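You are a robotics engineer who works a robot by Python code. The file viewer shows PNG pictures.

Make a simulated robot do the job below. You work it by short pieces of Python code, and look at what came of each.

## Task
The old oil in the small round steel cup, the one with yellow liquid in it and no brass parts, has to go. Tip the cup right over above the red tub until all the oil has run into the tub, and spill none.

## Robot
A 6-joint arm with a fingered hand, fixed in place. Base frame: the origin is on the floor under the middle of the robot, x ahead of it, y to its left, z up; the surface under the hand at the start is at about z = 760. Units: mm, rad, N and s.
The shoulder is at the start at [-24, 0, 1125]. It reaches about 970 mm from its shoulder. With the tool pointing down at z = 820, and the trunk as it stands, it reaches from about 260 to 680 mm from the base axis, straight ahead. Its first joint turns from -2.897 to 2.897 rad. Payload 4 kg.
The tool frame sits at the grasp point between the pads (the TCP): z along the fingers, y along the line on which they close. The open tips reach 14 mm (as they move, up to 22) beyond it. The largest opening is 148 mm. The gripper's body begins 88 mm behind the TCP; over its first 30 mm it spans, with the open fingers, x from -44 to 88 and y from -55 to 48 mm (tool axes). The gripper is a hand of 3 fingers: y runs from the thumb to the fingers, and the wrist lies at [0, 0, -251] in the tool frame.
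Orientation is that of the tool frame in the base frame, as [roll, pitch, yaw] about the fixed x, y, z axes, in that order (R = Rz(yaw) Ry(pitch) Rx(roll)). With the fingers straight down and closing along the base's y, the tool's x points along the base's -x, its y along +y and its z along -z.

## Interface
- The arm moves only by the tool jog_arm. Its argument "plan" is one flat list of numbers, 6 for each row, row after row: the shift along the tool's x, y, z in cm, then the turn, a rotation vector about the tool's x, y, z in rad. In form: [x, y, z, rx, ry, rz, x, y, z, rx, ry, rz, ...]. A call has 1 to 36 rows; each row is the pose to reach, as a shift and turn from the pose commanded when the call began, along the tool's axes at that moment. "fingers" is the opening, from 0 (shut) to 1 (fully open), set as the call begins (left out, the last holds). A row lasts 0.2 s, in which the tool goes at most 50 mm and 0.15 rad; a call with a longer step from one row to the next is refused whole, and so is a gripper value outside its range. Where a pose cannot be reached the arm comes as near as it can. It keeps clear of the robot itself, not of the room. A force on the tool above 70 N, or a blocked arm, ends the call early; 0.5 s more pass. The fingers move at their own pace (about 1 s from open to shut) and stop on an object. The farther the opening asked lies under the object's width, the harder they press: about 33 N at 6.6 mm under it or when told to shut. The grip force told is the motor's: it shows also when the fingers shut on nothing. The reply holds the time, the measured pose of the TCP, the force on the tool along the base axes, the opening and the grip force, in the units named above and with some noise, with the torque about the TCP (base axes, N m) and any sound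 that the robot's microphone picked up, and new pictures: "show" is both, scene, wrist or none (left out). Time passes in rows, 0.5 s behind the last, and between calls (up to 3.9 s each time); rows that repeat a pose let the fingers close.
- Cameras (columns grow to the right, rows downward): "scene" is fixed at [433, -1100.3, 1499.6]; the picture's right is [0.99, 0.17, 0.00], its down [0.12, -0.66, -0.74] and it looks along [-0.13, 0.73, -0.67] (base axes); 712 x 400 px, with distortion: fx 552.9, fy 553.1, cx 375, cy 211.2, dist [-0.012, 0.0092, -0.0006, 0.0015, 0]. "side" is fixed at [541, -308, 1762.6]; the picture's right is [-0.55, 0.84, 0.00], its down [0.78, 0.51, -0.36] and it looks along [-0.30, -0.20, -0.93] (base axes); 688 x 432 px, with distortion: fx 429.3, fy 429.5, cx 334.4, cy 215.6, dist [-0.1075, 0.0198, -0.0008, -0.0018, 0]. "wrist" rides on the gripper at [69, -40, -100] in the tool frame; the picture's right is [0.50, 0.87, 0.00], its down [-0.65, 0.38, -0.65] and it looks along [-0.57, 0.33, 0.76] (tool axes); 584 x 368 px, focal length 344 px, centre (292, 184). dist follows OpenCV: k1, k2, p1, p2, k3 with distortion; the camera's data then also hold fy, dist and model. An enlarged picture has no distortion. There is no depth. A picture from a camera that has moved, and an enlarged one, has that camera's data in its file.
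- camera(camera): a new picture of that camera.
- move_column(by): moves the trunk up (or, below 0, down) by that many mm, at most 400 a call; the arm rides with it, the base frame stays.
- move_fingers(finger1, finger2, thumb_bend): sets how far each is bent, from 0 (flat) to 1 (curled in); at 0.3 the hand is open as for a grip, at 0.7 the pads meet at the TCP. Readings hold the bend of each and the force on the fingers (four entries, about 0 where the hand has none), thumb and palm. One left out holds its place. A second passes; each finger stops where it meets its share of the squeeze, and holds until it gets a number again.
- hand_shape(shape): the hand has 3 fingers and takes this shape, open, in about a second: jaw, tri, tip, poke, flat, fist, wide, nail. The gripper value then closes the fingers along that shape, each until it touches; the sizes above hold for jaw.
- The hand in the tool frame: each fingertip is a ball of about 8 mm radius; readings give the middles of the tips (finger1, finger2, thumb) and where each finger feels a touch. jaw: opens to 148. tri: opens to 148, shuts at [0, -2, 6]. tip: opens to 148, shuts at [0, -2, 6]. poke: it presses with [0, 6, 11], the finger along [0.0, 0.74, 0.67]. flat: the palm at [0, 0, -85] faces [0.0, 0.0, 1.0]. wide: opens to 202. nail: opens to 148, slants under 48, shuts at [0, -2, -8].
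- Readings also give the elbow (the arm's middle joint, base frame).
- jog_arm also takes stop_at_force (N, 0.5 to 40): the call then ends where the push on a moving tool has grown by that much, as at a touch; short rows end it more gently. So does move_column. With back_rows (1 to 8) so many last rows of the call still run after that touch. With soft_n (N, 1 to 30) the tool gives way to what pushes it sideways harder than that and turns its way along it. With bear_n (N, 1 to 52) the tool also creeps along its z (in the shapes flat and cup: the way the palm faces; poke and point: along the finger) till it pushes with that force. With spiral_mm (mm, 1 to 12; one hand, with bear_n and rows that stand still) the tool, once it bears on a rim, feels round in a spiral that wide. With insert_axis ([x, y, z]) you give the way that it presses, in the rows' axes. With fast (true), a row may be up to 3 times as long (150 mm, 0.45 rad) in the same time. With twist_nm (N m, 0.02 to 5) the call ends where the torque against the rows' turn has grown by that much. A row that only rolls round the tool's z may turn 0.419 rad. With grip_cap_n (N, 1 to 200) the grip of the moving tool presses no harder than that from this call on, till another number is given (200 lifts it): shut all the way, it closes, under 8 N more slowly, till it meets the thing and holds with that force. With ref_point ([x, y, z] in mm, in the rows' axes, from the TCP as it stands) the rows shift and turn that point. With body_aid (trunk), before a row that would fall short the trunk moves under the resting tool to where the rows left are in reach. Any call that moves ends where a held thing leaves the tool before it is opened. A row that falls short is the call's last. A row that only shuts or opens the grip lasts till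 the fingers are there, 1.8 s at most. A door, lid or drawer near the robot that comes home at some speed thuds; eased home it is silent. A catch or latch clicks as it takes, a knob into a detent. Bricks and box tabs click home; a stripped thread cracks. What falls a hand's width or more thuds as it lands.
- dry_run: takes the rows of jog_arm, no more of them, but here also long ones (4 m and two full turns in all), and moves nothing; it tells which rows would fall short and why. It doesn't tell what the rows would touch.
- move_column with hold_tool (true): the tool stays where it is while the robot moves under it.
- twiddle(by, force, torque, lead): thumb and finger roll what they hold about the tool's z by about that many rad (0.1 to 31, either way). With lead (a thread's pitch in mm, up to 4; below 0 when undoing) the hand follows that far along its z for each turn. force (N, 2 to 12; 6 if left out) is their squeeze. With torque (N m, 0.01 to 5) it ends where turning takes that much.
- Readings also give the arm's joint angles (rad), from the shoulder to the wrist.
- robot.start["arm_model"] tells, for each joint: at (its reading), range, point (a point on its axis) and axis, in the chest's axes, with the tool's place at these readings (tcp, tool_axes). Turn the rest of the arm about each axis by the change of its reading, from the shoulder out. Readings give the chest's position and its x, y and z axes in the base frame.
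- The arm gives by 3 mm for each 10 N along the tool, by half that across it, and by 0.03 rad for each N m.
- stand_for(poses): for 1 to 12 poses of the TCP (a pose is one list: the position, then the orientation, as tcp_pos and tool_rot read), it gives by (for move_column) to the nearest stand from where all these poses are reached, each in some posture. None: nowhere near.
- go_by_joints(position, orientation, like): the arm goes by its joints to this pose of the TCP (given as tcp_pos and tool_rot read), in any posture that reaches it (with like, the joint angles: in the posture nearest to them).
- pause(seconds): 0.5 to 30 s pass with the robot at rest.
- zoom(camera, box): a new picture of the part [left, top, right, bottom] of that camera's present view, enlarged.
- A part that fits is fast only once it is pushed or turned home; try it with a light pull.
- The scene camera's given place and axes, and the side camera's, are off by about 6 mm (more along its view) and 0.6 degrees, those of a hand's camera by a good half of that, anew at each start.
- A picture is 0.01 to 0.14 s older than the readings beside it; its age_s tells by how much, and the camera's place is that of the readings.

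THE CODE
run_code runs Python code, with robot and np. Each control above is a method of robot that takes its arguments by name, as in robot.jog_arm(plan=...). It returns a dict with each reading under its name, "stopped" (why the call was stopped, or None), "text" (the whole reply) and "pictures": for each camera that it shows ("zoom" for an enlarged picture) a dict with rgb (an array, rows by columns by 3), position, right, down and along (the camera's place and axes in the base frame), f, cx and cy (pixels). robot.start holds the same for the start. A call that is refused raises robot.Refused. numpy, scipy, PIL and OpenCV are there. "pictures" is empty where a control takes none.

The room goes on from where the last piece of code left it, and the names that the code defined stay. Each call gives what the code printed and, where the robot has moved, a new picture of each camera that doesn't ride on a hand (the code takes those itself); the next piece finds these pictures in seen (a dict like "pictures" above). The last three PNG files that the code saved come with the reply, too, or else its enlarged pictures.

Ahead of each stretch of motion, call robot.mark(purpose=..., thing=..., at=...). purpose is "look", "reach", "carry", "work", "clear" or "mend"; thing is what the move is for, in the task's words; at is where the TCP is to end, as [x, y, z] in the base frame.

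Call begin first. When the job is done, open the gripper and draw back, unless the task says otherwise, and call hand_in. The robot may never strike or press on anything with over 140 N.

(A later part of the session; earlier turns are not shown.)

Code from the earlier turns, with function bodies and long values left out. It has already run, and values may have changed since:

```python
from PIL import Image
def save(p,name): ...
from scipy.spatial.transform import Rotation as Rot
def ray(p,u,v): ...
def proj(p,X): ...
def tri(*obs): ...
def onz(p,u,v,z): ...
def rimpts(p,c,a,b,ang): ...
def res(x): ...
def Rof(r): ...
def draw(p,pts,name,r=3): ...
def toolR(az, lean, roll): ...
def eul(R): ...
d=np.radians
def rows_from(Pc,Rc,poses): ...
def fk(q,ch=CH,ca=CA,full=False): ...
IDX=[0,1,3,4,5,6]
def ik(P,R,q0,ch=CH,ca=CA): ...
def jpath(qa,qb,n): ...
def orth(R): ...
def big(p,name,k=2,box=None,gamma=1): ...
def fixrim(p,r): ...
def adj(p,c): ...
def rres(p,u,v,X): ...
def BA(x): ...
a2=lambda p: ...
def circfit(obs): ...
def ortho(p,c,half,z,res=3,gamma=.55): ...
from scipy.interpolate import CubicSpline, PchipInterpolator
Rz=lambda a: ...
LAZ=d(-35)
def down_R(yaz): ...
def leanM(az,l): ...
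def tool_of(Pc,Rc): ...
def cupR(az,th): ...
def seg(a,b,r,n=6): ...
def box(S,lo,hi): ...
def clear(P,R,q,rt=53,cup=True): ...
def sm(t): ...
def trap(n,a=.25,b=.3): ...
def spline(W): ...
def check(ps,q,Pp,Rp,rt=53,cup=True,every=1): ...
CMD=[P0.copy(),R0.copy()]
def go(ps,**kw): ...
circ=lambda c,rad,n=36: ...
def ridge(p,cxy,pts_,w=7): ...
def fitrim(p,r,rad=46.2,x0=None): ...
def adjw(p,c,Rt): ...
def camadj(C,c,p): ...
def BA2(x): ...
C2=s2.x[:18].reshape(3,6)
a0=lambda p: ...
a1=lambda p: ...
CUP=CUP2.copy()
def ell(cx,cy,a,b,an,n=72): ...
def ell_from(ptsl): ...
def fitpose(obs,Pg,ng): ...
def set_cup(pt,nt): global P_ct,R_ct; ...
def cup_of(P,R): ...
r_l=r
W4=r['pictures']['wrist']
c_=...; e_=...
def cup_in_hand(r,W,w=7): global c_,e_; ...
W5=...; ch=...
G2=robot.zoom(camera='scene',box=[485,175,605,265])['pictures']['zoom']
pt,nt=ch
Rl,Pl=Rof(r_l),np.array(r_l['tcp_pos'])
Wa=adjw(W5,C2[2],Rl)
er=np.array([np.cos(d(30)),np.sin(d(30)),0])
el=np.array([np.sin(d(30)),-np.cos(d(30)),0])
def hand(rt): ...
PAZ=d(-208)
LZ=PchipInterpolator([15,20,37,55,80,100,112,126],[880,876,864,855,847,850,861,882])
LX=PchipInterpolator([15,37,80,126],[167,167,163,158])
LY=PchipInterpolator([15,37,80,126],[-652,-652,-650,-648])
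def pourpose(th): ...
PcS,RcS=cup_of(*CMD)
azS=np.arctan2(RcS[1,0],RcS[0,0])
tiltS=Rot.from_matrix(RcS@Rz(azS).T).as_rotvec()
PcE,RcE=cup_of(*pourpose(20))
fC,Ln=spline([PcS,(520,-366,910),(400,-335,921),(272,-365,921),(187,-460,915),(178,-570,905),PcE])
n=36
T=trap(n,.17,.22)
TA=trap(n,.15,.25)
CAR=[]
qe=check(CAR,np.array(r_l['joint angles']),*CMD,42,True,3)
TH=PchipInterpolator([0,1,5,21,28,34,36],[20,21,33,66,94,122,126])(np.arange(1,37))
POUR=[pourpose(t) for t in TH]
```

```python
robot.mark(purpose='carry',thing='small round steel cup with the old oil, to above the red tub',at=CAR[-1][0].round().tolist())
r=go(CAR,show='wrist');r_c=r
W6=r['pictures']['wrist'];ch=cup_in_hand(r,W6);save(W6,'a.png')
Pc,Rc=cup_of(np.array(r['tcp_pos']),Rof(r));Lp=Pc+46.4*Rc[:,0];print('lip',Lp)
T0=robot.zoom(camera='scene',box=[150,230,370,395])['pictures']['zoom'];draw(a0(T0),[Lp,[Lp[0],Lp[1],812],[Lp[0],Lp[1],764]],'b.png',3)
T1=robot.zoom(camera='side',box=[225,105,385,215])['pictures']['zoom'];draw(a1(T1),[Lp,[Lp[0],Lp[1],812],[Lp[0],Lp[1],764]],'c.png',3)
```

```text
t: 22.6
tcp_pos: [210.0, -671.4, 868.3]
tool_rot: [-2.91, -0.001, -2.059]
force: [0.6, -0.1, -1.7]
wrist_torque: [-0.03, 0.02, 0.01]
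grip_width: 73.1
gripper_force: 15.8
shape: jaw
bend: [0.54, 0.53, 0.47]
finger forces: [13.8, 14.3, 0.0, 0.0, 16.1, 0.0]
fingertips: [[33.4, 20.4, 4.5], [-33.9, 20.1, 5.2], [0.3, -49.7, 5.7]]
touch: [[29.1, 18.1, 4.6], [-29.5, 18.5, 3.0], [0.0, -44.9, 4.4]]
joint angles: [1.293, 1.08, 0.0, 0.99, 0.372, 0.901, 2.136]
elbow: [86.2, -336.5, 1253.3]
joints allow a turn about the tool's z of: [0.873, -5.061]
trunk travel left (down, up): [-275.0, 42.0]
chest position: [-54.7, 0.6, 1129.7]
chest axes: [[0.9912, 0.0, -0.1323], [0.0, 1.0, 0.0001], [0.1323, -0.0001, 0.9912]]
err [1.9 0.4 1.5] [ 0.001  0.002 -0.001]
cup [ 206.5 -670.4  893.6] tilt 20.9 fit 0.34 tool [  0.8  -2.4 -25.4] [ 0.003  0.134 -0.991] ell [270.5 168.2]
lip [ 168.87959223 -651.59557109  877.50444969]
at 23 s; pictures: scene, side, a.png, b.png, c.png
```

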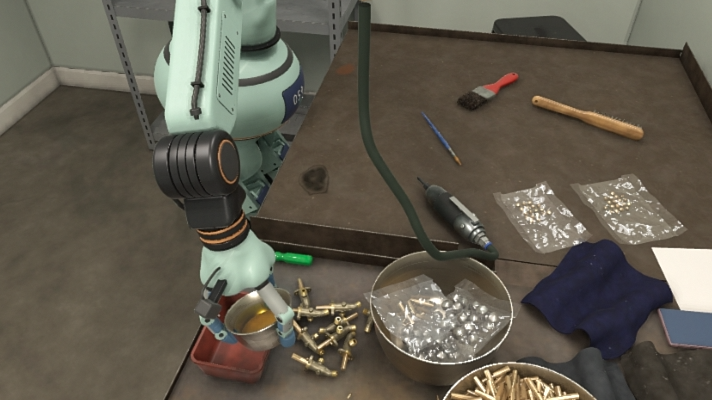

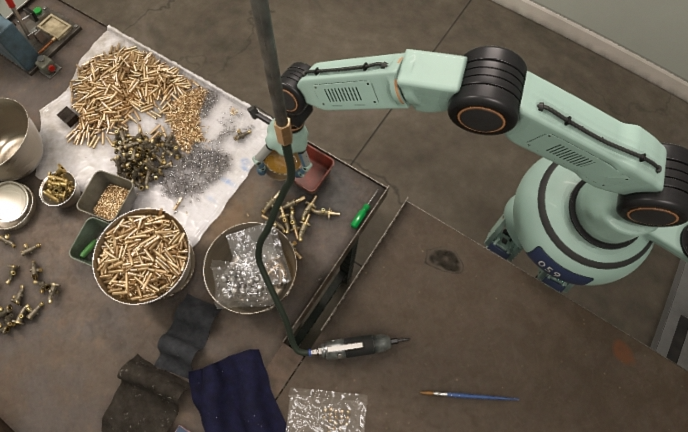

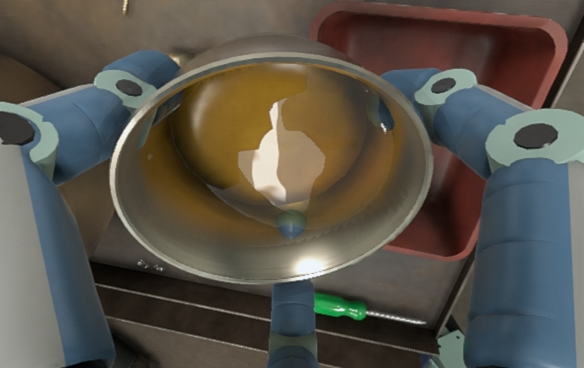

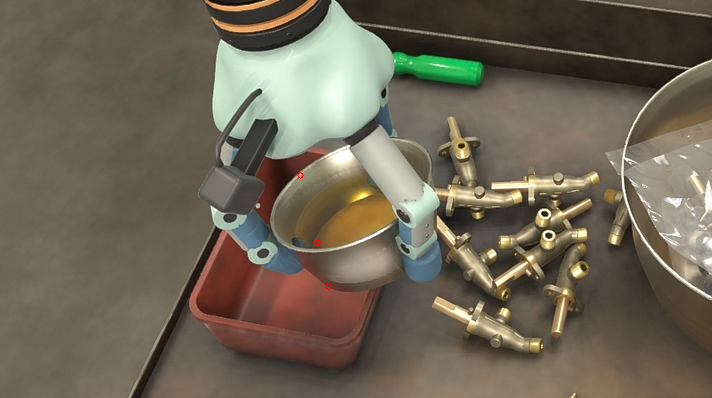

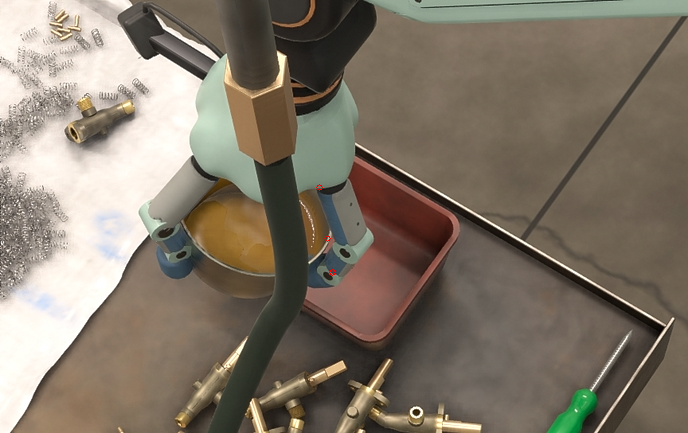

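```python
Wa=adjw(W6,C2[2],Rof(r_c))
for z in (808,812,816):
    print(z,[onz(Wa,u,v,z)[:2].round().tolist() for u,v in [(335,3),(450,10),(548,19),(567,50),(555,90),(476,240),(445,260),(390,252),(313,25)]])
Image.fromarray(ortho(Wa,(158,-648),110,812,gamma=.7)).save('a.png')
```

```text
808 [[203.0, -716.0], [155.0, -717.0], [118.0, -716.0], [106.0, -706.0], [103.0, -689.0], [106.0, -599.0], [117.0, -579.0], [151.0, -578.0], [211.0, -707.0]]
812 [[202.0, -716.0], [156.0, -717.0], [119.0, -717.0], [108.0, -706.0], [105.0, -690.0], [108.0, -602.0], [119.0, -583.0], [152.0, -581.0], [211.0, -707.0]]
816 [[202.0, -717.0], [157.0, -718.0], [121.0, -717.0], [110.0, -707.0], [107.0, -691.0], [110.0, -605.0], [121.0, -586.0], [153.0, -585.0], [210.0, -708.0]]
at 23 s; pictures: a.png
```

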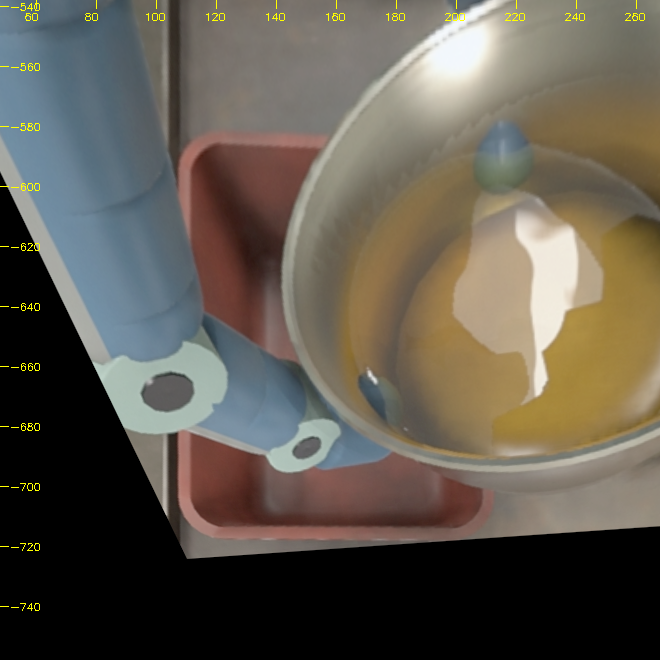

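```python
robot.mark(purpose='work',thing='tip the cup of old oil right over above the red tub',at=POUR[-1][0].round().tolist())
r=go(POUR,show='wrist');r_p=r
W7=r['pictures']['wrist'];big(W7,'a.png',2,gamma=.8)
T0=robot.zoom(camera='scene',box=[130,230,350,395])['pictures']['zoom'];save(T0,'b.png')
T1=robot.zoom(camera='side',box=[240,105,385,210])['pictures']['zoom'];save(T1,'c.png')
ch=cup_in_hand(r,W7)
```

```text
t: 30.7
tcp_pos: [156.7, -645.5, 929.2]
tool_rot: [-1.063, -0.002, -2.063]
force: [-0.7, 0.0, -1.6]
wrist_torque: [0.0, 0.01, 0.02]
grip_width: 72.4
gripper_force: 16.3
shape: jaw
bend: [0.54, 0.53, 0.48]
finger forces: [13.6, 14.2, 0.0, 0.0, 15.8, 0.1]
fingertips: [[32.6, 21.5, 5.1], [-33.9, 20.1, 5.2], [0.0, -48.9, 6.1]]
touch: [[28.0, 18.2, 4.3], [-30.7, 18.4, 4.3], [0.4, -45.6, 3.9]]
joint angles: [1.515, 1.501, 0.0, 1.248, 2.328, 1.95, 0.424]
elbow: [-5.1, -375.3, 1109.5]
joints allow a turn about the tool's z of: [2.443, -3.316]
trunk travel left (down, up): [-275.0, 42.0]
chest position: [-54.8, 0.6, 1129.7]
chest axes: [[0.9912, 0.0, -0.1322], [0.0, 1.0, 0.0001], [0.1322, -0.0001, 0.9912]]
err [ 1.1 -0.8  0.8] [-0.002  0.003 -0.003]
cup [ 134.5 -634.4  920.5] tilt 127.3 fit 0.52 tool [  0.7  -4.4 -25.9] [ 0.034  0.143 -0.989] ell [269.3 168.9]
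at 32 s; pictures: scene, side, a.png, b.png, c.png
```

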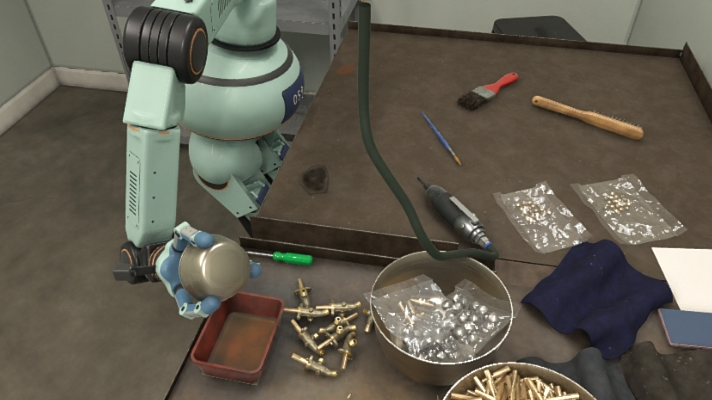

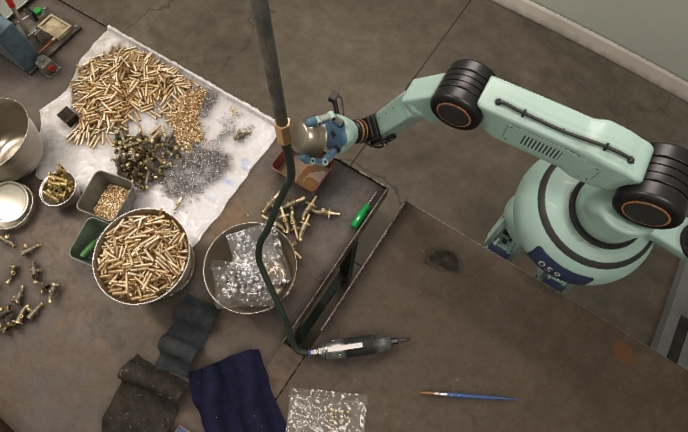

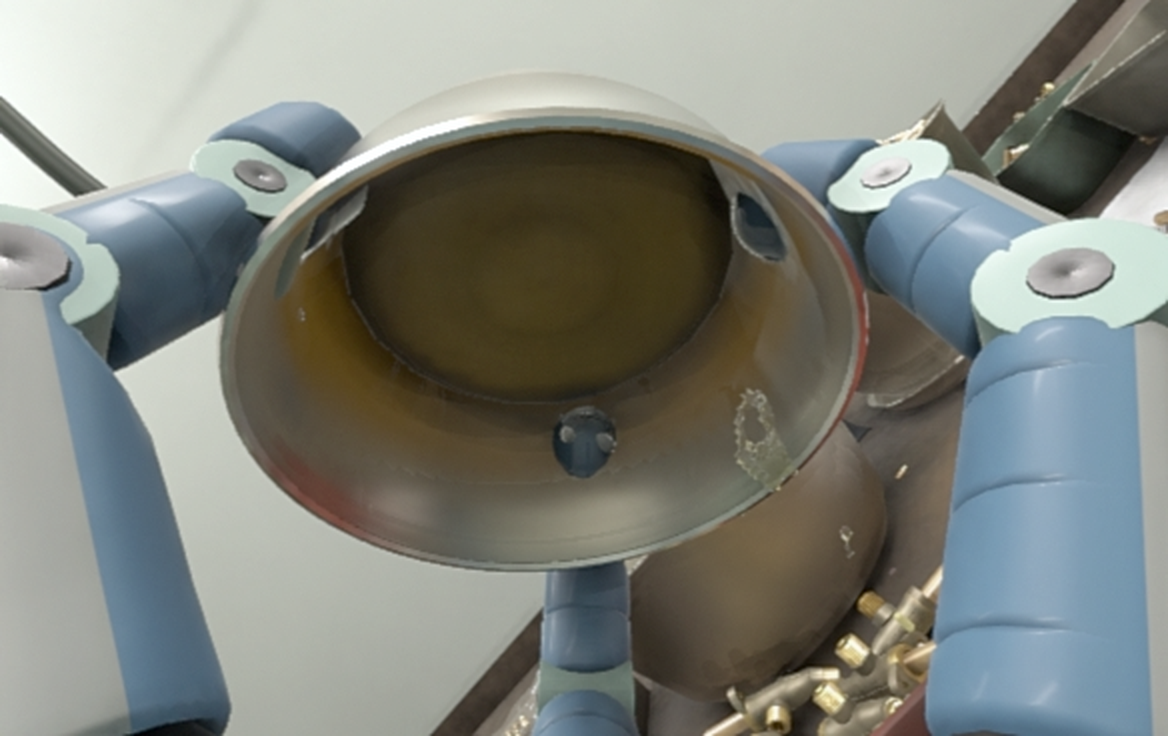

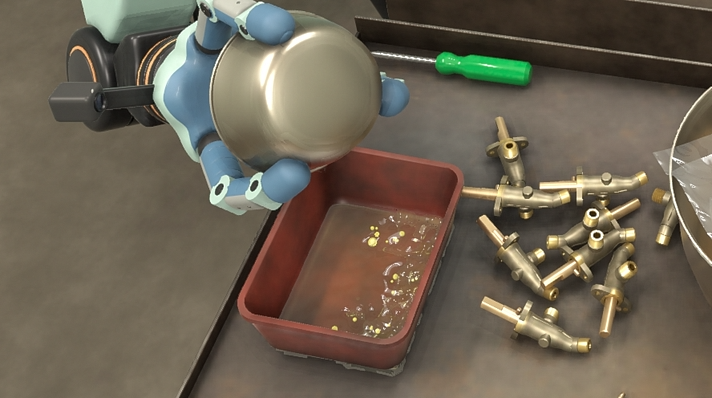

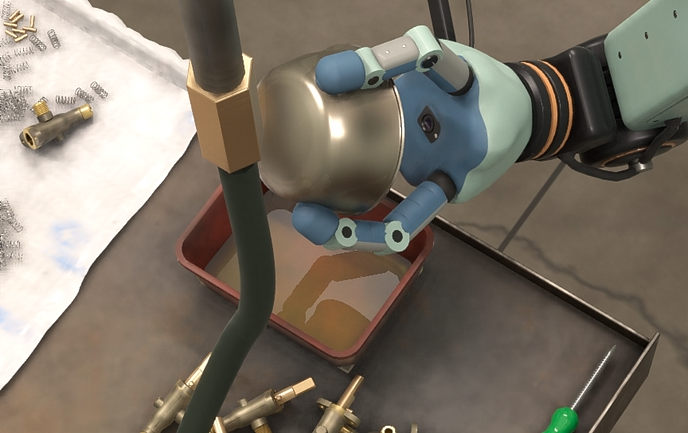

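```python
r=robot.pause(seconds=4);print(r['text'])
W8=robot.camera(camera='wrist')['pictures']['wrist'];big(W8,'a.png',2,gamma=.8)
T0=robot.zoom(camera='scene',box=[180,285,300,395])['pictures']['zoom'];big(T0,'b.png',2,gamma=.7)
T1=robot.zoom(camera='side',box=[265,130,345,200])['pictures']['zoom'];big(T1,'c.png',2,gamma=.7)
```

```text
t: 37.5
tcp_pos: [156.9, -645.6, 929.2]
tool_rot: [-1.063, -0.002, -2.063]
force: [-0.4, -0.3, -0.8]
mean force: [-0.01, 0.0, -0.74]
wrist_torque: [-0.02, -0.02, 0.01]
grip_width: 72.4
gripper_force: 15.3
shape: jaw
bend: [0.54, 0.53, 0.48]
finger forces: [15.2, 14.2, 0.1, 0.0, 17.2, 0.0]
fingertips: [[32.6, 21.5, 5.1], [-33.4, 21.7, 4.8], [0.0, -48.9, 6.1]]
touch: [[29.4, 18.1, 3.7], [-29.7, 19.2, 3.8], [-0.7, -44.0, 4.8]]
joint angles: [1.515, 1.501, 0.0, 1.248, 2.328, 1.948, 0.424]
elbow: [-5.1, -375.3, 1109.5]
trunk travel left (down, up): [-275.0, 42.0]
chest position: [-54.7, 0.6, 1129.7]
chest axes: [[0.9912, 0.0, -0.1322], [0.0, 1.0, 0.0], [0.1322, 0.0, 0.9912]]
at 39 s; pictures: scene, side, a.png, b.png, c.png
```

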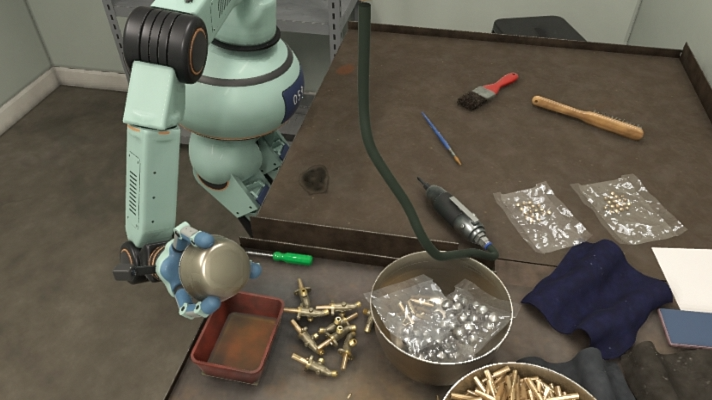

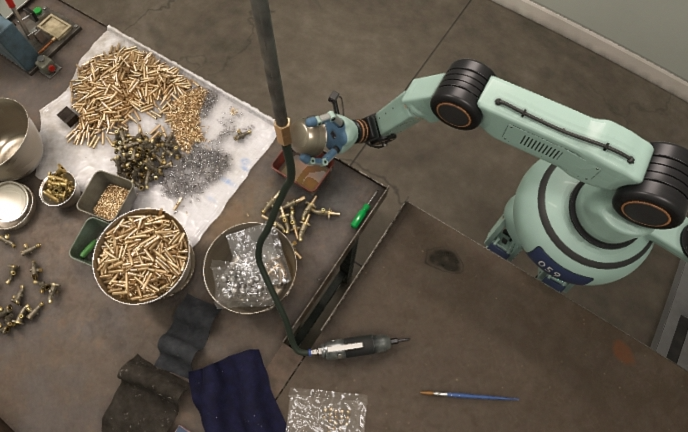

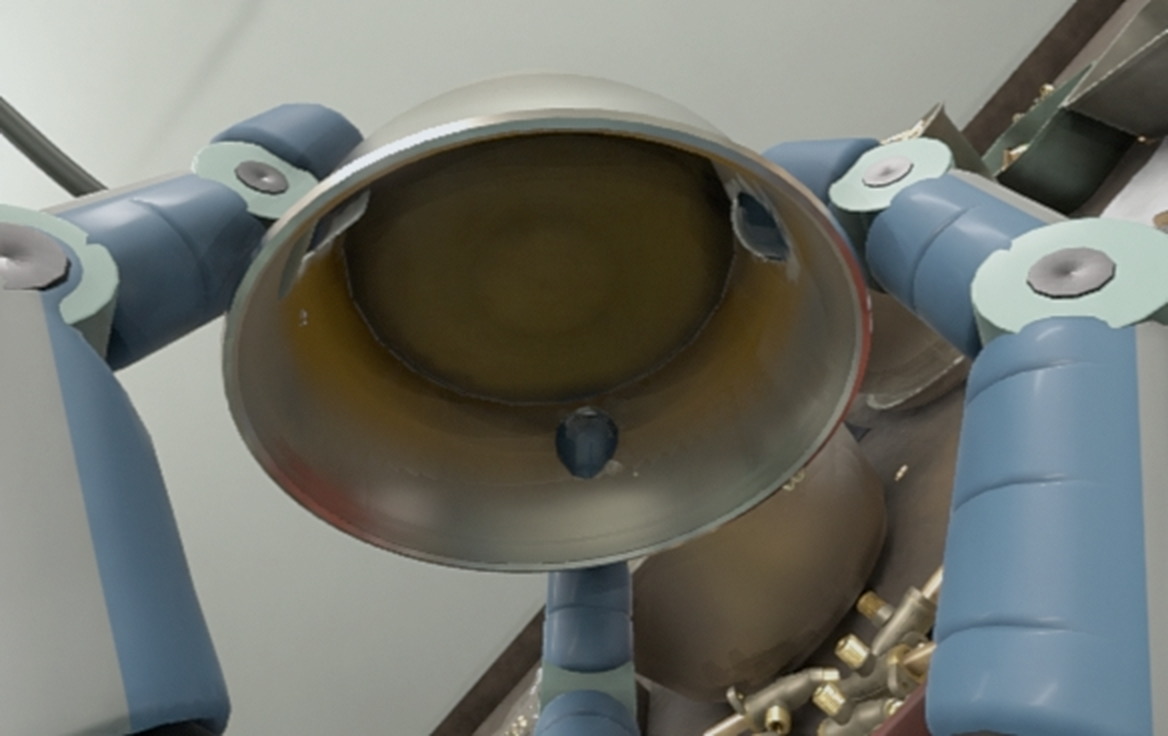

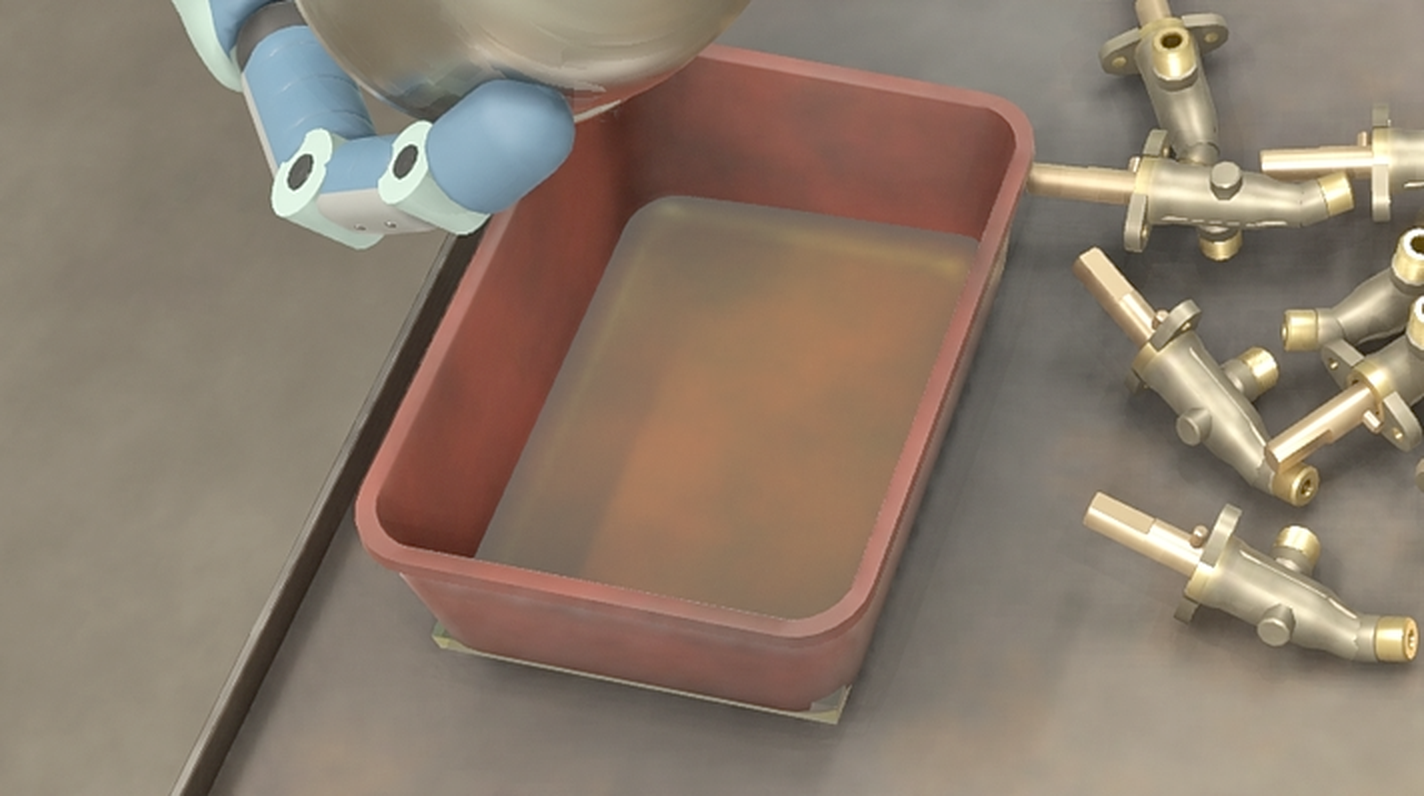

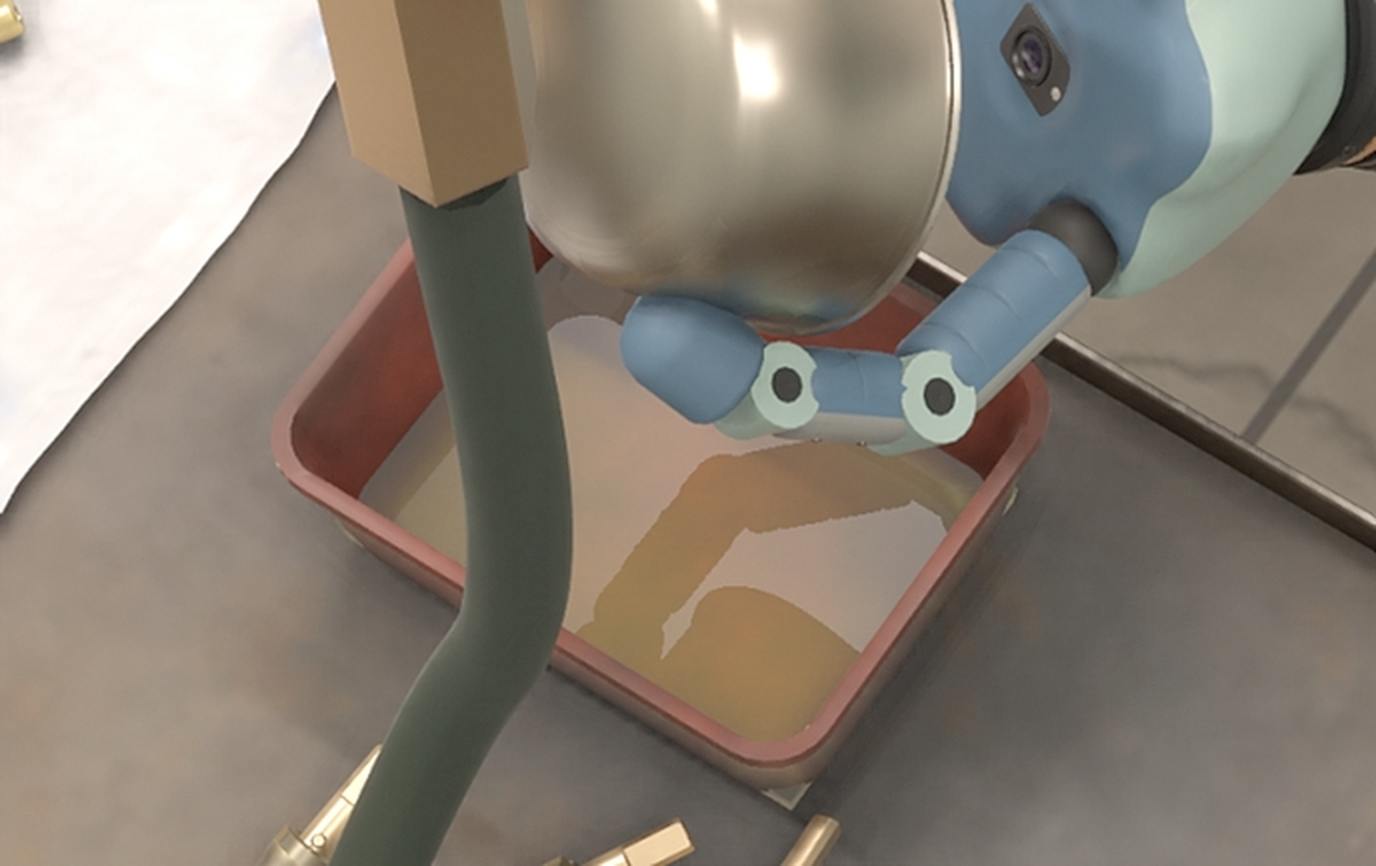

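```python
Za=robot.zoom(camera='wrist',box=[120,60,240,170])['pictures']['zoom'];big(Za,'a.png',2,gamma=.6)
Zb=robot.zoom(camera='wrist',box=[320,55,440,165])['pictures']['zoom'];big(Zb,'b.png',2,gamma=.6)
Zc=robot.zoom(camera='wrist',box=[250,180,440,300])['pictures']['zoom'];big(Zc,'c.png',2,gamma=.6)
```

```text
at 39 s; pictures: a.png, b.png, c.png
```

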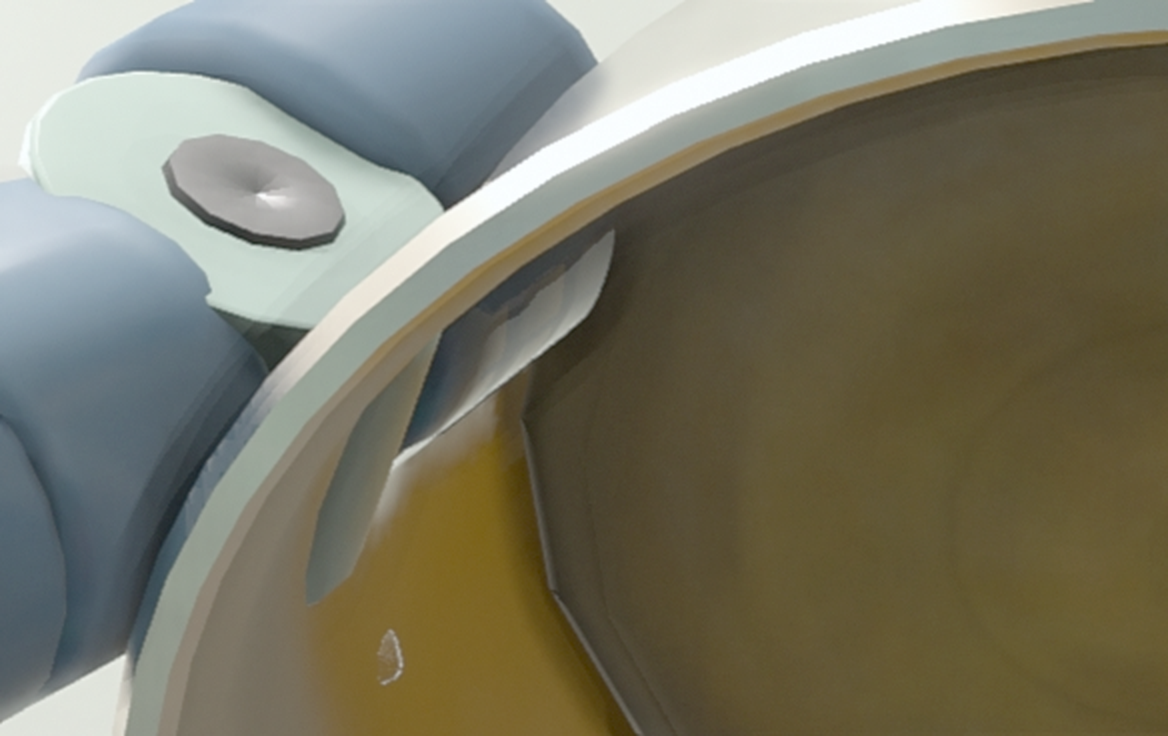

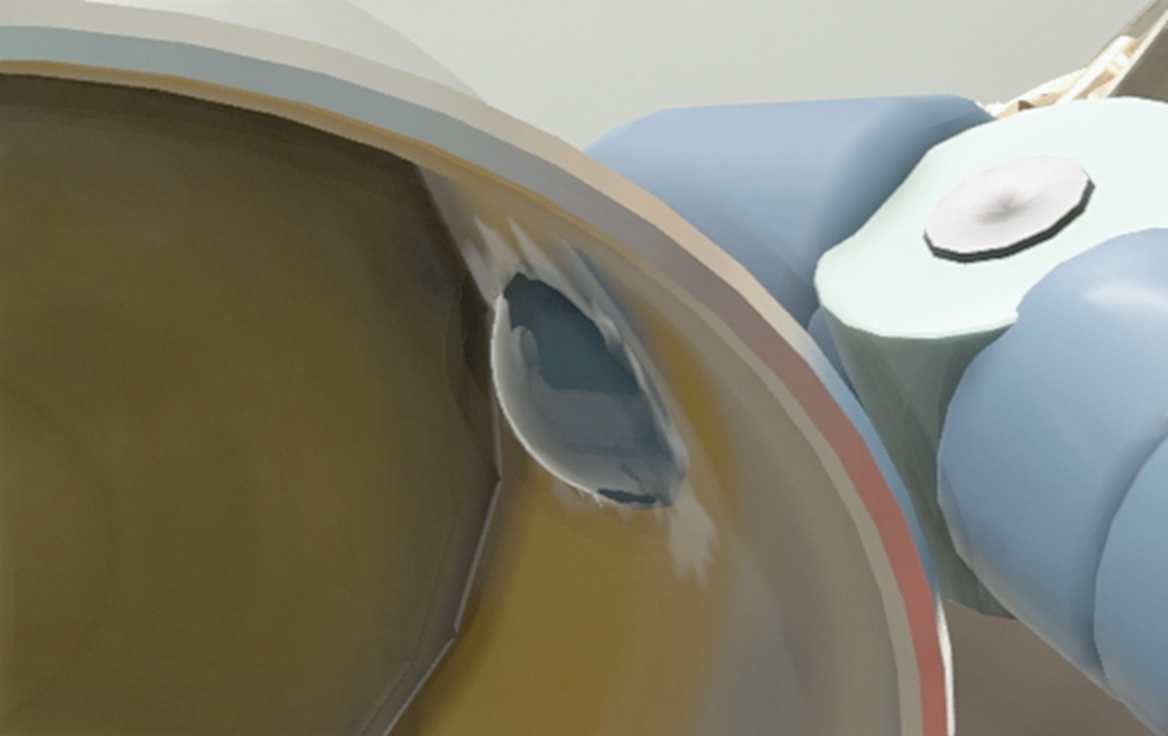

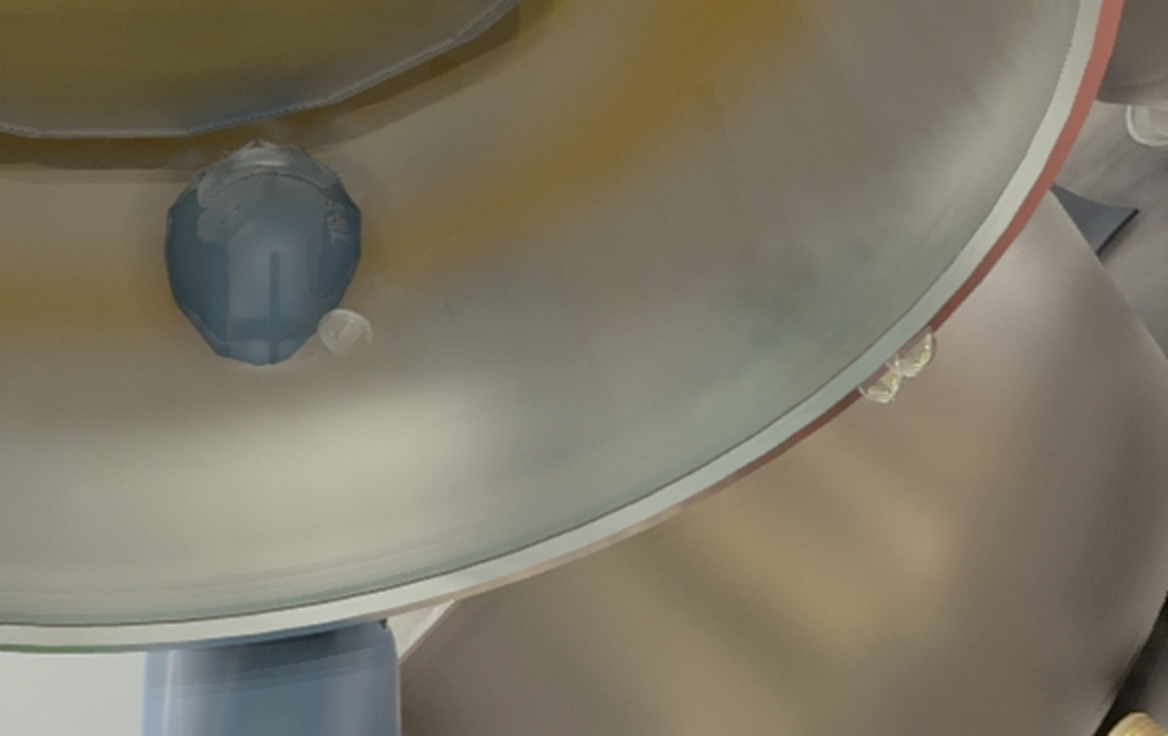

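```python
ch=cup_in_hand(r,W8)
set_cup([0.9,-3.4,-25.6],[0.012,0.132,-0.991])
def placepose(xy,az,tilt,dz=0):
    Rc=leanM(LAZ,d(tilt))@Rz(d(az))
    base=np.array([xy[0],xy[1],759.5+dz+33*np.sin(d(tilt))]);return tool_of(base+44.5*Rc[:,2],Rc)
for xy in ((609,-428),(600,-421),(596,-418),(593,-416)):
  for tilt in (0,2,3,4,6):
    P,R=placepose(xy,-57,tilt);q,e=ik(P,R,[.6,1.3,0,.55,0,1,.3]);w=P-251*R[:,2]
    print(xy,tilt,P.round(),'wrist',np.linalg.norm(w-[-25.06,.69,1125.7]).round(1),q[3].round(2),round(e,3),clear(P,R,q,64,False),'thumb z',(P+R@[0,-49,6])[2].round(1))
E0=robot.zoom(camera='scene',box=[480,220,620,330])['pictures']['zoom'];E1=robot.zoom(camera='side',box=[200,320,330,425])['pictures']['zoom']
Image.fromarray(np.hstack([ortho(a0(E0),CUP,105,761),ortho(a1(E1),CUP,105,761)])).save('a.png')
```

```text
cup [ 134.9 -634.7  920. ] tilt 127.3 fit 0.63 tool [  0.8  -3.9 -25.9] [ 0.038  0.144 -0.989] ell [271.1 169.7]
(609, -428) 0 [ 612. -434.  779.] wrist 746.1 0.21 0.142 {'hose': 26, 'tub': 362, 'lip': 23, 'table': -8, 'bowl': 42} thumb z 766.6
(609, -428) 2 [ 612. -434.  780.] wrist 736.9 0.21 0.084 {'hose': 25, 'tub': 360, 'lip': 22, 'table': -9, 'bowl': 42} thumb z 766.5
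(609, -428) 3 [ 611. -433.  781.] wrist 732.3 0.21 0.054 {'hose': 25, 'tub': 359, 'lip': 22, 'table': -9, 'bowl': 42} thumb z 766.4
(609, -428) 4 [ 611. -433.  782.] wrist 727.7 0.21 0.025 {'hose': 24, 'tub': 359, 'lip': 22, 'table': -10, 'bowl': 42} thumb z 766.3
(609, -428) 6 [ 610. -433.  783.] wrist 718.6 0.45 0.0 {'hose': 24, 'tub': 357, 'lip': 21, 'table': -10, 'bowl': 41} thumb z 766.1
(600, -421) 0 [ 603. -427.  779.] wrist 734.9 0.21 0.07 {'hose': 20, 'tub': 355, 'lip': 18, 'table': -8, 'bowl': 39} thumb z 766.6
(600, -421) 2 [ 603. -427.  780.] wrist 725.6 0.21 0.011 {'hose': 19, 'tub': 353, 'lip': 17, 'table': -9, 'bowl': 39} thumb z 766.5
(600, -421) 3 [ 602. -426.  781.] wrist 721.0 0.39 0.0 {'hose': 19, 'tub': 353, 'lip': 17, 'table': -9, 'bowl': 39} thumb z 766.4
(600, -421) 4 [ 602. -426.  782.] wrist 716.4 0.5 0.0 {'hose': 19, 'tub': 352, 'lip': 17, 'table': -10, 'bowl': 39} thumb z 766.3
(600, -421) 6 [ 601. -426.  783.] wrist 707.3 0.64 0.0 {'hose': 18, 'tub': 350, 'lip': 17, 'table': -10, 'bowl': 38} thumb z 766.1
(596, -418) 0 [ 599. -424.  779.] wrist 729.9 0.21 0.039 {'hose': 18, 'tub': 352, 'lip': 16, 'table': -8, 'bowl': 38} thumb z 766.6
(596, -418) 2 [ 599. -424.  780.] wrist 720.7 0.4 0.0 {'hose': 17, 'tub': 350, 'lip': 16, 'table': -9, 'bowl': 38} thumb z 766.5
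(596, -418) 3 [ 598. -423.  781.] wrist 716.1 0.5 0.0 {'hose': 17, 'tub': 350, 'lip': 16, 'table': -9, 'bowl': 38} thumb z 766.4
(596, -418) 4 [ 598. -423.  782.] wrist 711.5 0.58 0.0 {'hose': 17, 'tub': 349, 'lip': 16, 'table': -10, 'bowl': 38} thumb z 766.3
(596, -418) 6 [ 597. -423.  783.] wrist 702.4 0.7 0.0 {'hose': 17, 'tub': 347, 'lip': 16, 'table': -10, 'bowl': 37} thumb z 766.1
(593, -416) 0 [ 596. -422.  779.] wrist 726.4 0.21 0.016 {'hose': 17, 'tub': 349, 'lip': 16, 'table': -8, 'bowl': 37} thumb z 766.6
(593, -416) 2 [ 596. -422.  780.] wrist 717.1 0.48 0.0 {'hose': 16, 'tub': 348, 'lip': 16, 'table': -9, 'bowl': 37} thumb z 766.5
(593, -416) 3 [ 595. -421.  781.] wrist 712.5 0.57 0.0 {'hose': 16, 'tub': 347, 'lip': 16, 'table': -9, 'bowl': 37} thumb z 766.4
(593, -416) 4 [ 595. -421.  782.] wrist 707.9 0.63 0.0 {'hose': 16, 'tub': 347, 'lip': 16, 'table': -10, 'bowl': 37} thumb z 766.3
(593, -416) 6 [ 594. -421.  783.] wrist 698.8 0.74 0.0 {'hose': 16, 'tub': 345, 'lip': 15, 'table': -10, 'bowl': 37} thumb z 766.1
at 39 s; pictures: a.png
```

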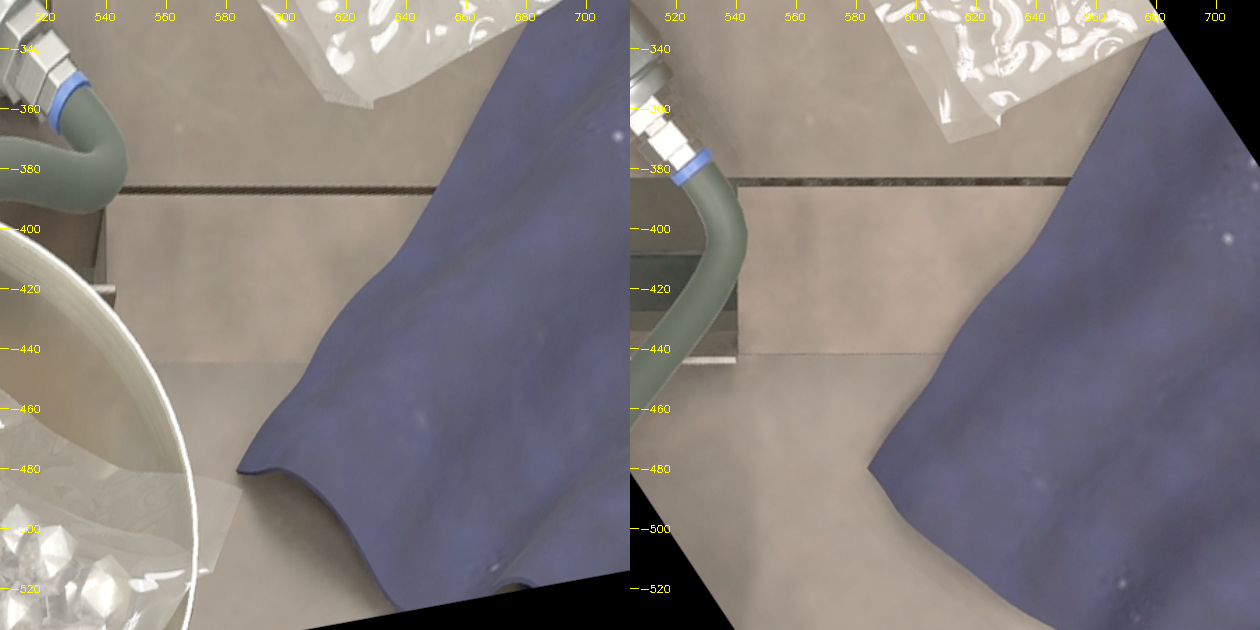

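```python
set_cup([1.0,-3.6,-25.6],[0.018,0.134,-0.991])
XY=(591,-409.5);PLAZ=-57
PP,RP=placepose(XY,PLAZ,1.0);PPre2=PP+np.array([0,0,62.])
PcA,RcA=cup_of(*CMD);PcB,RcB=cup_of(PPre2,RP)
azB=np.arctan2(RcB[1,0],RcB[0,0]);tiltB=Rot.from_matrix(RcB@Rz(azB).T).as_rotvec()
dR0=RcA@cupR(PAZ,d(126)).T;dv=Rot.from_matrix(dR0).as_rotvec()
def lipc(th):
    th=max(th,15);Rc=cupR(PAZ,d(th));return np.array([LX(th),LY(th),LZ(th)+9*sm((126-th)/50)])-46.4*Rc[:,0]
dP0=PcA-lipc(126)
fB,Ln=spline([lipc(45),(178,-570,912),(187,-460,917),(272,-365,921),(400,-335,921),(520,-362,912),(578,-399,886),PcB])
TH2=PchipInterpolator([0,.15,.3,.45,.62,1],[126,88,50,20,0,0])
def back(s):
    th=float(TH2(s));u=np.clip((s-.24)/.76,0,1);w=np.where(u<.2,u*u/.4,u-.1)/.9
    Pc=fB(w)+(lipc(th)-lipc(45))*(1-sm((s-.27)/.2))+dP0*(1-sm(s/.2))
    Rc=Rot.from_rotvec(dv*(1-sm(s/.2))+tiltB*sm((s-.7)/.3)).as_matrix()@cupR(PAZ+(azB-PAZ)*w,d(th))
    return tool_of(Pc,Rc)
S=np.linspace(0,1,300);B=[back(s) for s in S]
m=np.r_[0,np.cumsum([max(np.linalg.norm(b[0]-a[0])/45,Rot.from_matrix(a[1].T@b[1]).magnitude()/.14) for a,b in zip(B[:-1],B[1:])])];print(m[-1])
BACK=[back(np.interp(t,m/m[-1],S)) for t in trap(36,.09,.13)];BACK[-1]=(PPre2,RP)
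qb=check(BACK,np.array(r_p['joint angles']),*CMD,42,True,2)
print([round(np.degrees(np.arccos(cup_of(*p)[1][2,2]))) for p in BACK])
print(max(Rot.from_matrix(a[1].T@b[1]).magnitude() for a,b in zip(BACK[:-1],BACK[1:])),max(np.linalg.norm(a[0]-b[0]) for a,b in zip(BACK[:-1],BACK[1:])))
check([(PP+[0,0,z],RP) for z in (40,20,0)],qb,PPre2,RP,42)
print(robot.dry_run(plan=rows_from(*CMD,BACK[1:]+[(PP,RP)]))['text'])
```

```text
30.576868131959596
0 [ 156. -645.  927.] step 1 0.011 [1.52 1.5  1.25 2.32 1.94 0.43] dq 0.01 0.0 {'hose': 209, 'tub': 17, 'lip': 32, 'table': 57, 'bowl': 150}
2 [ 164. -649.  913.] step 11 0.114 [1.54 1.43 1.33 2.23 1.8  0.39] dq 0.1 0.0 {'hose': 209, 'tub': 17, 'lip': 35, 'table': 60, 'bowl': 144}
4 [ 176. -656.  898.] step 9 0.134 [1.54 1.3  1.45 2.13 1.54 0.39] dq 0.13 0.0 {'hose': 206, 'tub': 25, 'lip': 51, 'table': 76, 'bowl': 137}
6 [ 187. -662.  893.] step 7 0.134 [1.53 1.16 1.52 2.02 1.26 0.47] dq 0.14 0.0 {'hose': 199, 'tub': 36, 'lip': 72, 'table': 90, 'bowl': 130}
8 [ 197. -667.  887.] step 6 0.134 [1.49 1.05 1.52 1.85 0.97 0.64] dq 0.14 0.0 {'hose': 195, 'tub': 33, 'lip': 81, 'table': 87, 'bowl': 120}
10 [ 203. -666.  883.] step 4 0.133 [1.44 0.98 1.46 1.52 0.75 0.97] dq 0.2 0.0 {'hose': 188, 'tub': 28, 'lip': 91, 'table': 82, 'bowl': 111}
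12 [ 201. -639.  882.] step 17 0.133 [1.4  0.93 1.42 1.06 0.71 1.32] dq 0.22 0.0 {'hose': 168, 'tub': 29, 'lip': 95, 'table': 83, 'bowl': 104}
14 [ 189. -592.  885.] step 27 0.133 [1.36 0.85 1.48 0.74 0.74 1.44] dq 0.14 0.0 {'hose': 148, 'tub': 35, 'lip': 99, 'table': 89, 'bowl': 104}
16 [ 178. -534.  888.] step 30 0.134 [1.3  0.75 1.62 0.52 0.73 1.44] dq 0.1 0.0 {'hose': 138, 'tub': 49, 'lip': 92, 'table': 95, 'bowl': 113}
18 [ 180. -477.  891.] step 28 0.134 [1.2  0.65 1.78 0.3  0.66 1.47] dq 0.11 0.0 {'hose': 106, 'tub': 82, 'lip': 79, 'table': 101, 'bowl': 134}
20 [ 201. -425.  893.] step 29 0.134 [1.05 0.56 1.91 0.07 0.59 1.58] dq 0.12 0.0 {'hose': 98, 'tub': 120, 'lip': 82, 'table': 107, 'bowl': 146}
22 [ 249. -380.  896.] step 35 0.133 [ 0.88  0.52  1.97 -0.06  0.55  1.59] dq 0.08 0.0 {'hose': 123, 'tub': 167, 'lip': 87, 'table': 110, 'bowl': 130}
24 [ 314. -351.  897.] step 36 0.134 [ 0.74  0.53  1.91 -0.07  0.57  1.47] dq 0.07 0.0 {'hose': 146, 'tub': 226, 'lip': 88, 'table': 111, 'bowl': 106}
26 [ 386. -342.  896.] step 36 0.134 [ 0.64  0.59  1.76 -0.07  0.63  1.3 ] dq 0.09 0.0 {'hose': 103, 'tub': 260, 'lip': 88, 'table': 111, 'bowl': 97}
28 [ 458. -348.  894.] step 36 0.134 [ 0.59  0.7   1.53 -0.05  0.71  1.08] dq 0.12 0.0 {'hose': 80, 'tub': 285, 'lip': 85, 'table': 108, 'bowl': 103}
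30 [ 526. -372.  886.] step 36 0.134 [ 0.57  0.86  1.21 -0.02  0.83  0.8 ] dq 0.17 0.0 {'hose': 51, 'tub': 317, 'lip': 77, 'table': 100, 'bowl': 70}
32 [ 578. -404.  864.] step 30 0.112 [0.57 1.09 0.82 0.02 0.98 0.53] dq 0.2 0.0 {'hose': 34, 'tub': 347, 'lip': 54, 'table': 78, 'bowl': 52}
34 [ 593. -415.  843.] step 9 0.033 [0.58 1.21 0.62 0.04 1.05 0.41] dq 0.07 0.0 {'hose': 27, 'tub': 356, 'lip': 36, 'table': 57, 'bowl': 48}
35 [ 594. -415.  842.] step 1 0.006 [0.58 1.22 0.6  0.04 1.06 0.41] dq 0.01 0.0 {'hose': 27, 'tub': 356, 'lip': 36, 'table': 56, 'bowl': 48}
[126, 123, 116, 109, 101, 93, 86, 78, 70, 63, 55, 48, 41, 35, 30, 25, 20, 16, 11, 7, 3, 1, 0, 0, 0, 0, 0, 0, 0, 1, 1, 1, 1, 1, 1, 1]
0.13359558648819908 36.37213707148452
0 [ 594. -415.  820.] step 22 0.0 [0.58 1.26 0.58 0.04 1.04 0.41] dq 0.04 0.0 {'hose': 15, 'tub': 353, 'lip': 18, 'table': 34, 'bowl': 44}
1 [ 594. -415.  800.] step 20 0.0 [0.57 1.3  0.55 0.04 1.03 0.41] dq 0.04 0.0 {'hose': 13, 'tub': 351, 'lip': 14, 'table': 14, 'bowl': 44}
2 [ 594. -415.  780.] step 20 0.0 [0.57 1.35 0.51 0.04 1.02 0.41] dq 0.05 0.0 {'hose': 8, 'tub': 350, 'lip': 14, 'table': -5, 'bowl': 44}
every row is in reach
fingertips at the last pose, as now bent (base frame): [[634.0, -417.0, 780.0], [578.0, -453.0, 778.0], [569.0, -377.0, 767.0]]
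at 39 s; pictures: scene, side
```

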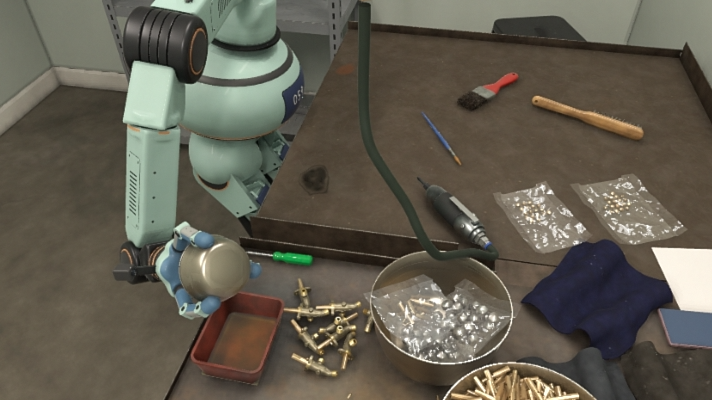

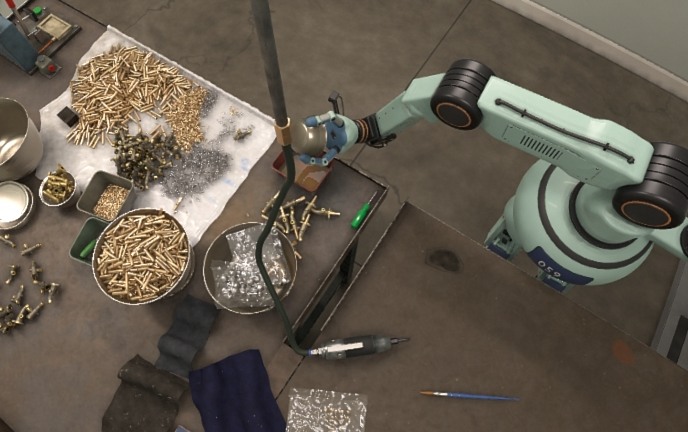

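```python
robot.mark(purpose='carry',thing='emptied steel cup, back to its place on the bench',at=PP.round().tolist())
r=go(BACK,show='wrist');r_b=r
W9=r['pictures']['wrist'];big(W9,'a.png',2,gamma=.8);ch=cup_in_hand(r,W9)
G2=robot.zoom(camera='scene',box=[470,185,610,305])['pictures']['zoom'];big(G2,'b.png',2,gamma=.7)
T0=robot.zoom(camera='scene',box=[160,250,380,400])['pictures']['zoom'];big(T0,'c.png',2,gamma=.7)
```

```text
t: 46.2
tcp_pos: [595.5, -414.1, 843.0]
tool_rot: [2.992, -0.028, 0.574]
force: [1.0, 0.8, -1.3]
wrist_torque: [0.0, 0.03, -0.04]
grip_width: 72.1
gripper_force: 15.6
shape: jaw
bend: [0.54, 0.53, 0.48]
finger forces: [13.9, 14.2, 0.0, 0.0, 17.3, 0.1]
fingertips: [[31.7, 20.4, 5.4], [-33.4, 21.7, 4.8], [0.0, -48.9, 6.1]]
touch: [[27.5, 18.2, 3.5], [-30.1, 18.0, 4.4], [-0.3, -44.0, 5.4]]
joint angles: [0.579, 1.22, 0.0, 0.604, 0.044, 1.061, 0.41]
elbow: [288.8, -199.0, 1175.2]
joints allow a turn about the tool's z of: [2.618, -3.316]
trunk travel left (down, up): [-275.0, 42.0]
chest position: [-54.7, 0.7, 1129.7]
chest axes: [[0.9912, 0.0, -0.1323], [0.0, 1.0, 0.0], [0.1323, 0.0, 0.9912]]
err [1.4 1.4 1.2] [0.001 0.003 0.005]
cup [ 590.8 -409.6  868.9] tilt 2.8 fit 0.26 tool [ -0.8  -2.4 -26.5] [-0.007  0.116 -0.993] ell [271.5 174.1]
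at 46 s; pictures: scene, side, a.png, b.png, c.png
```

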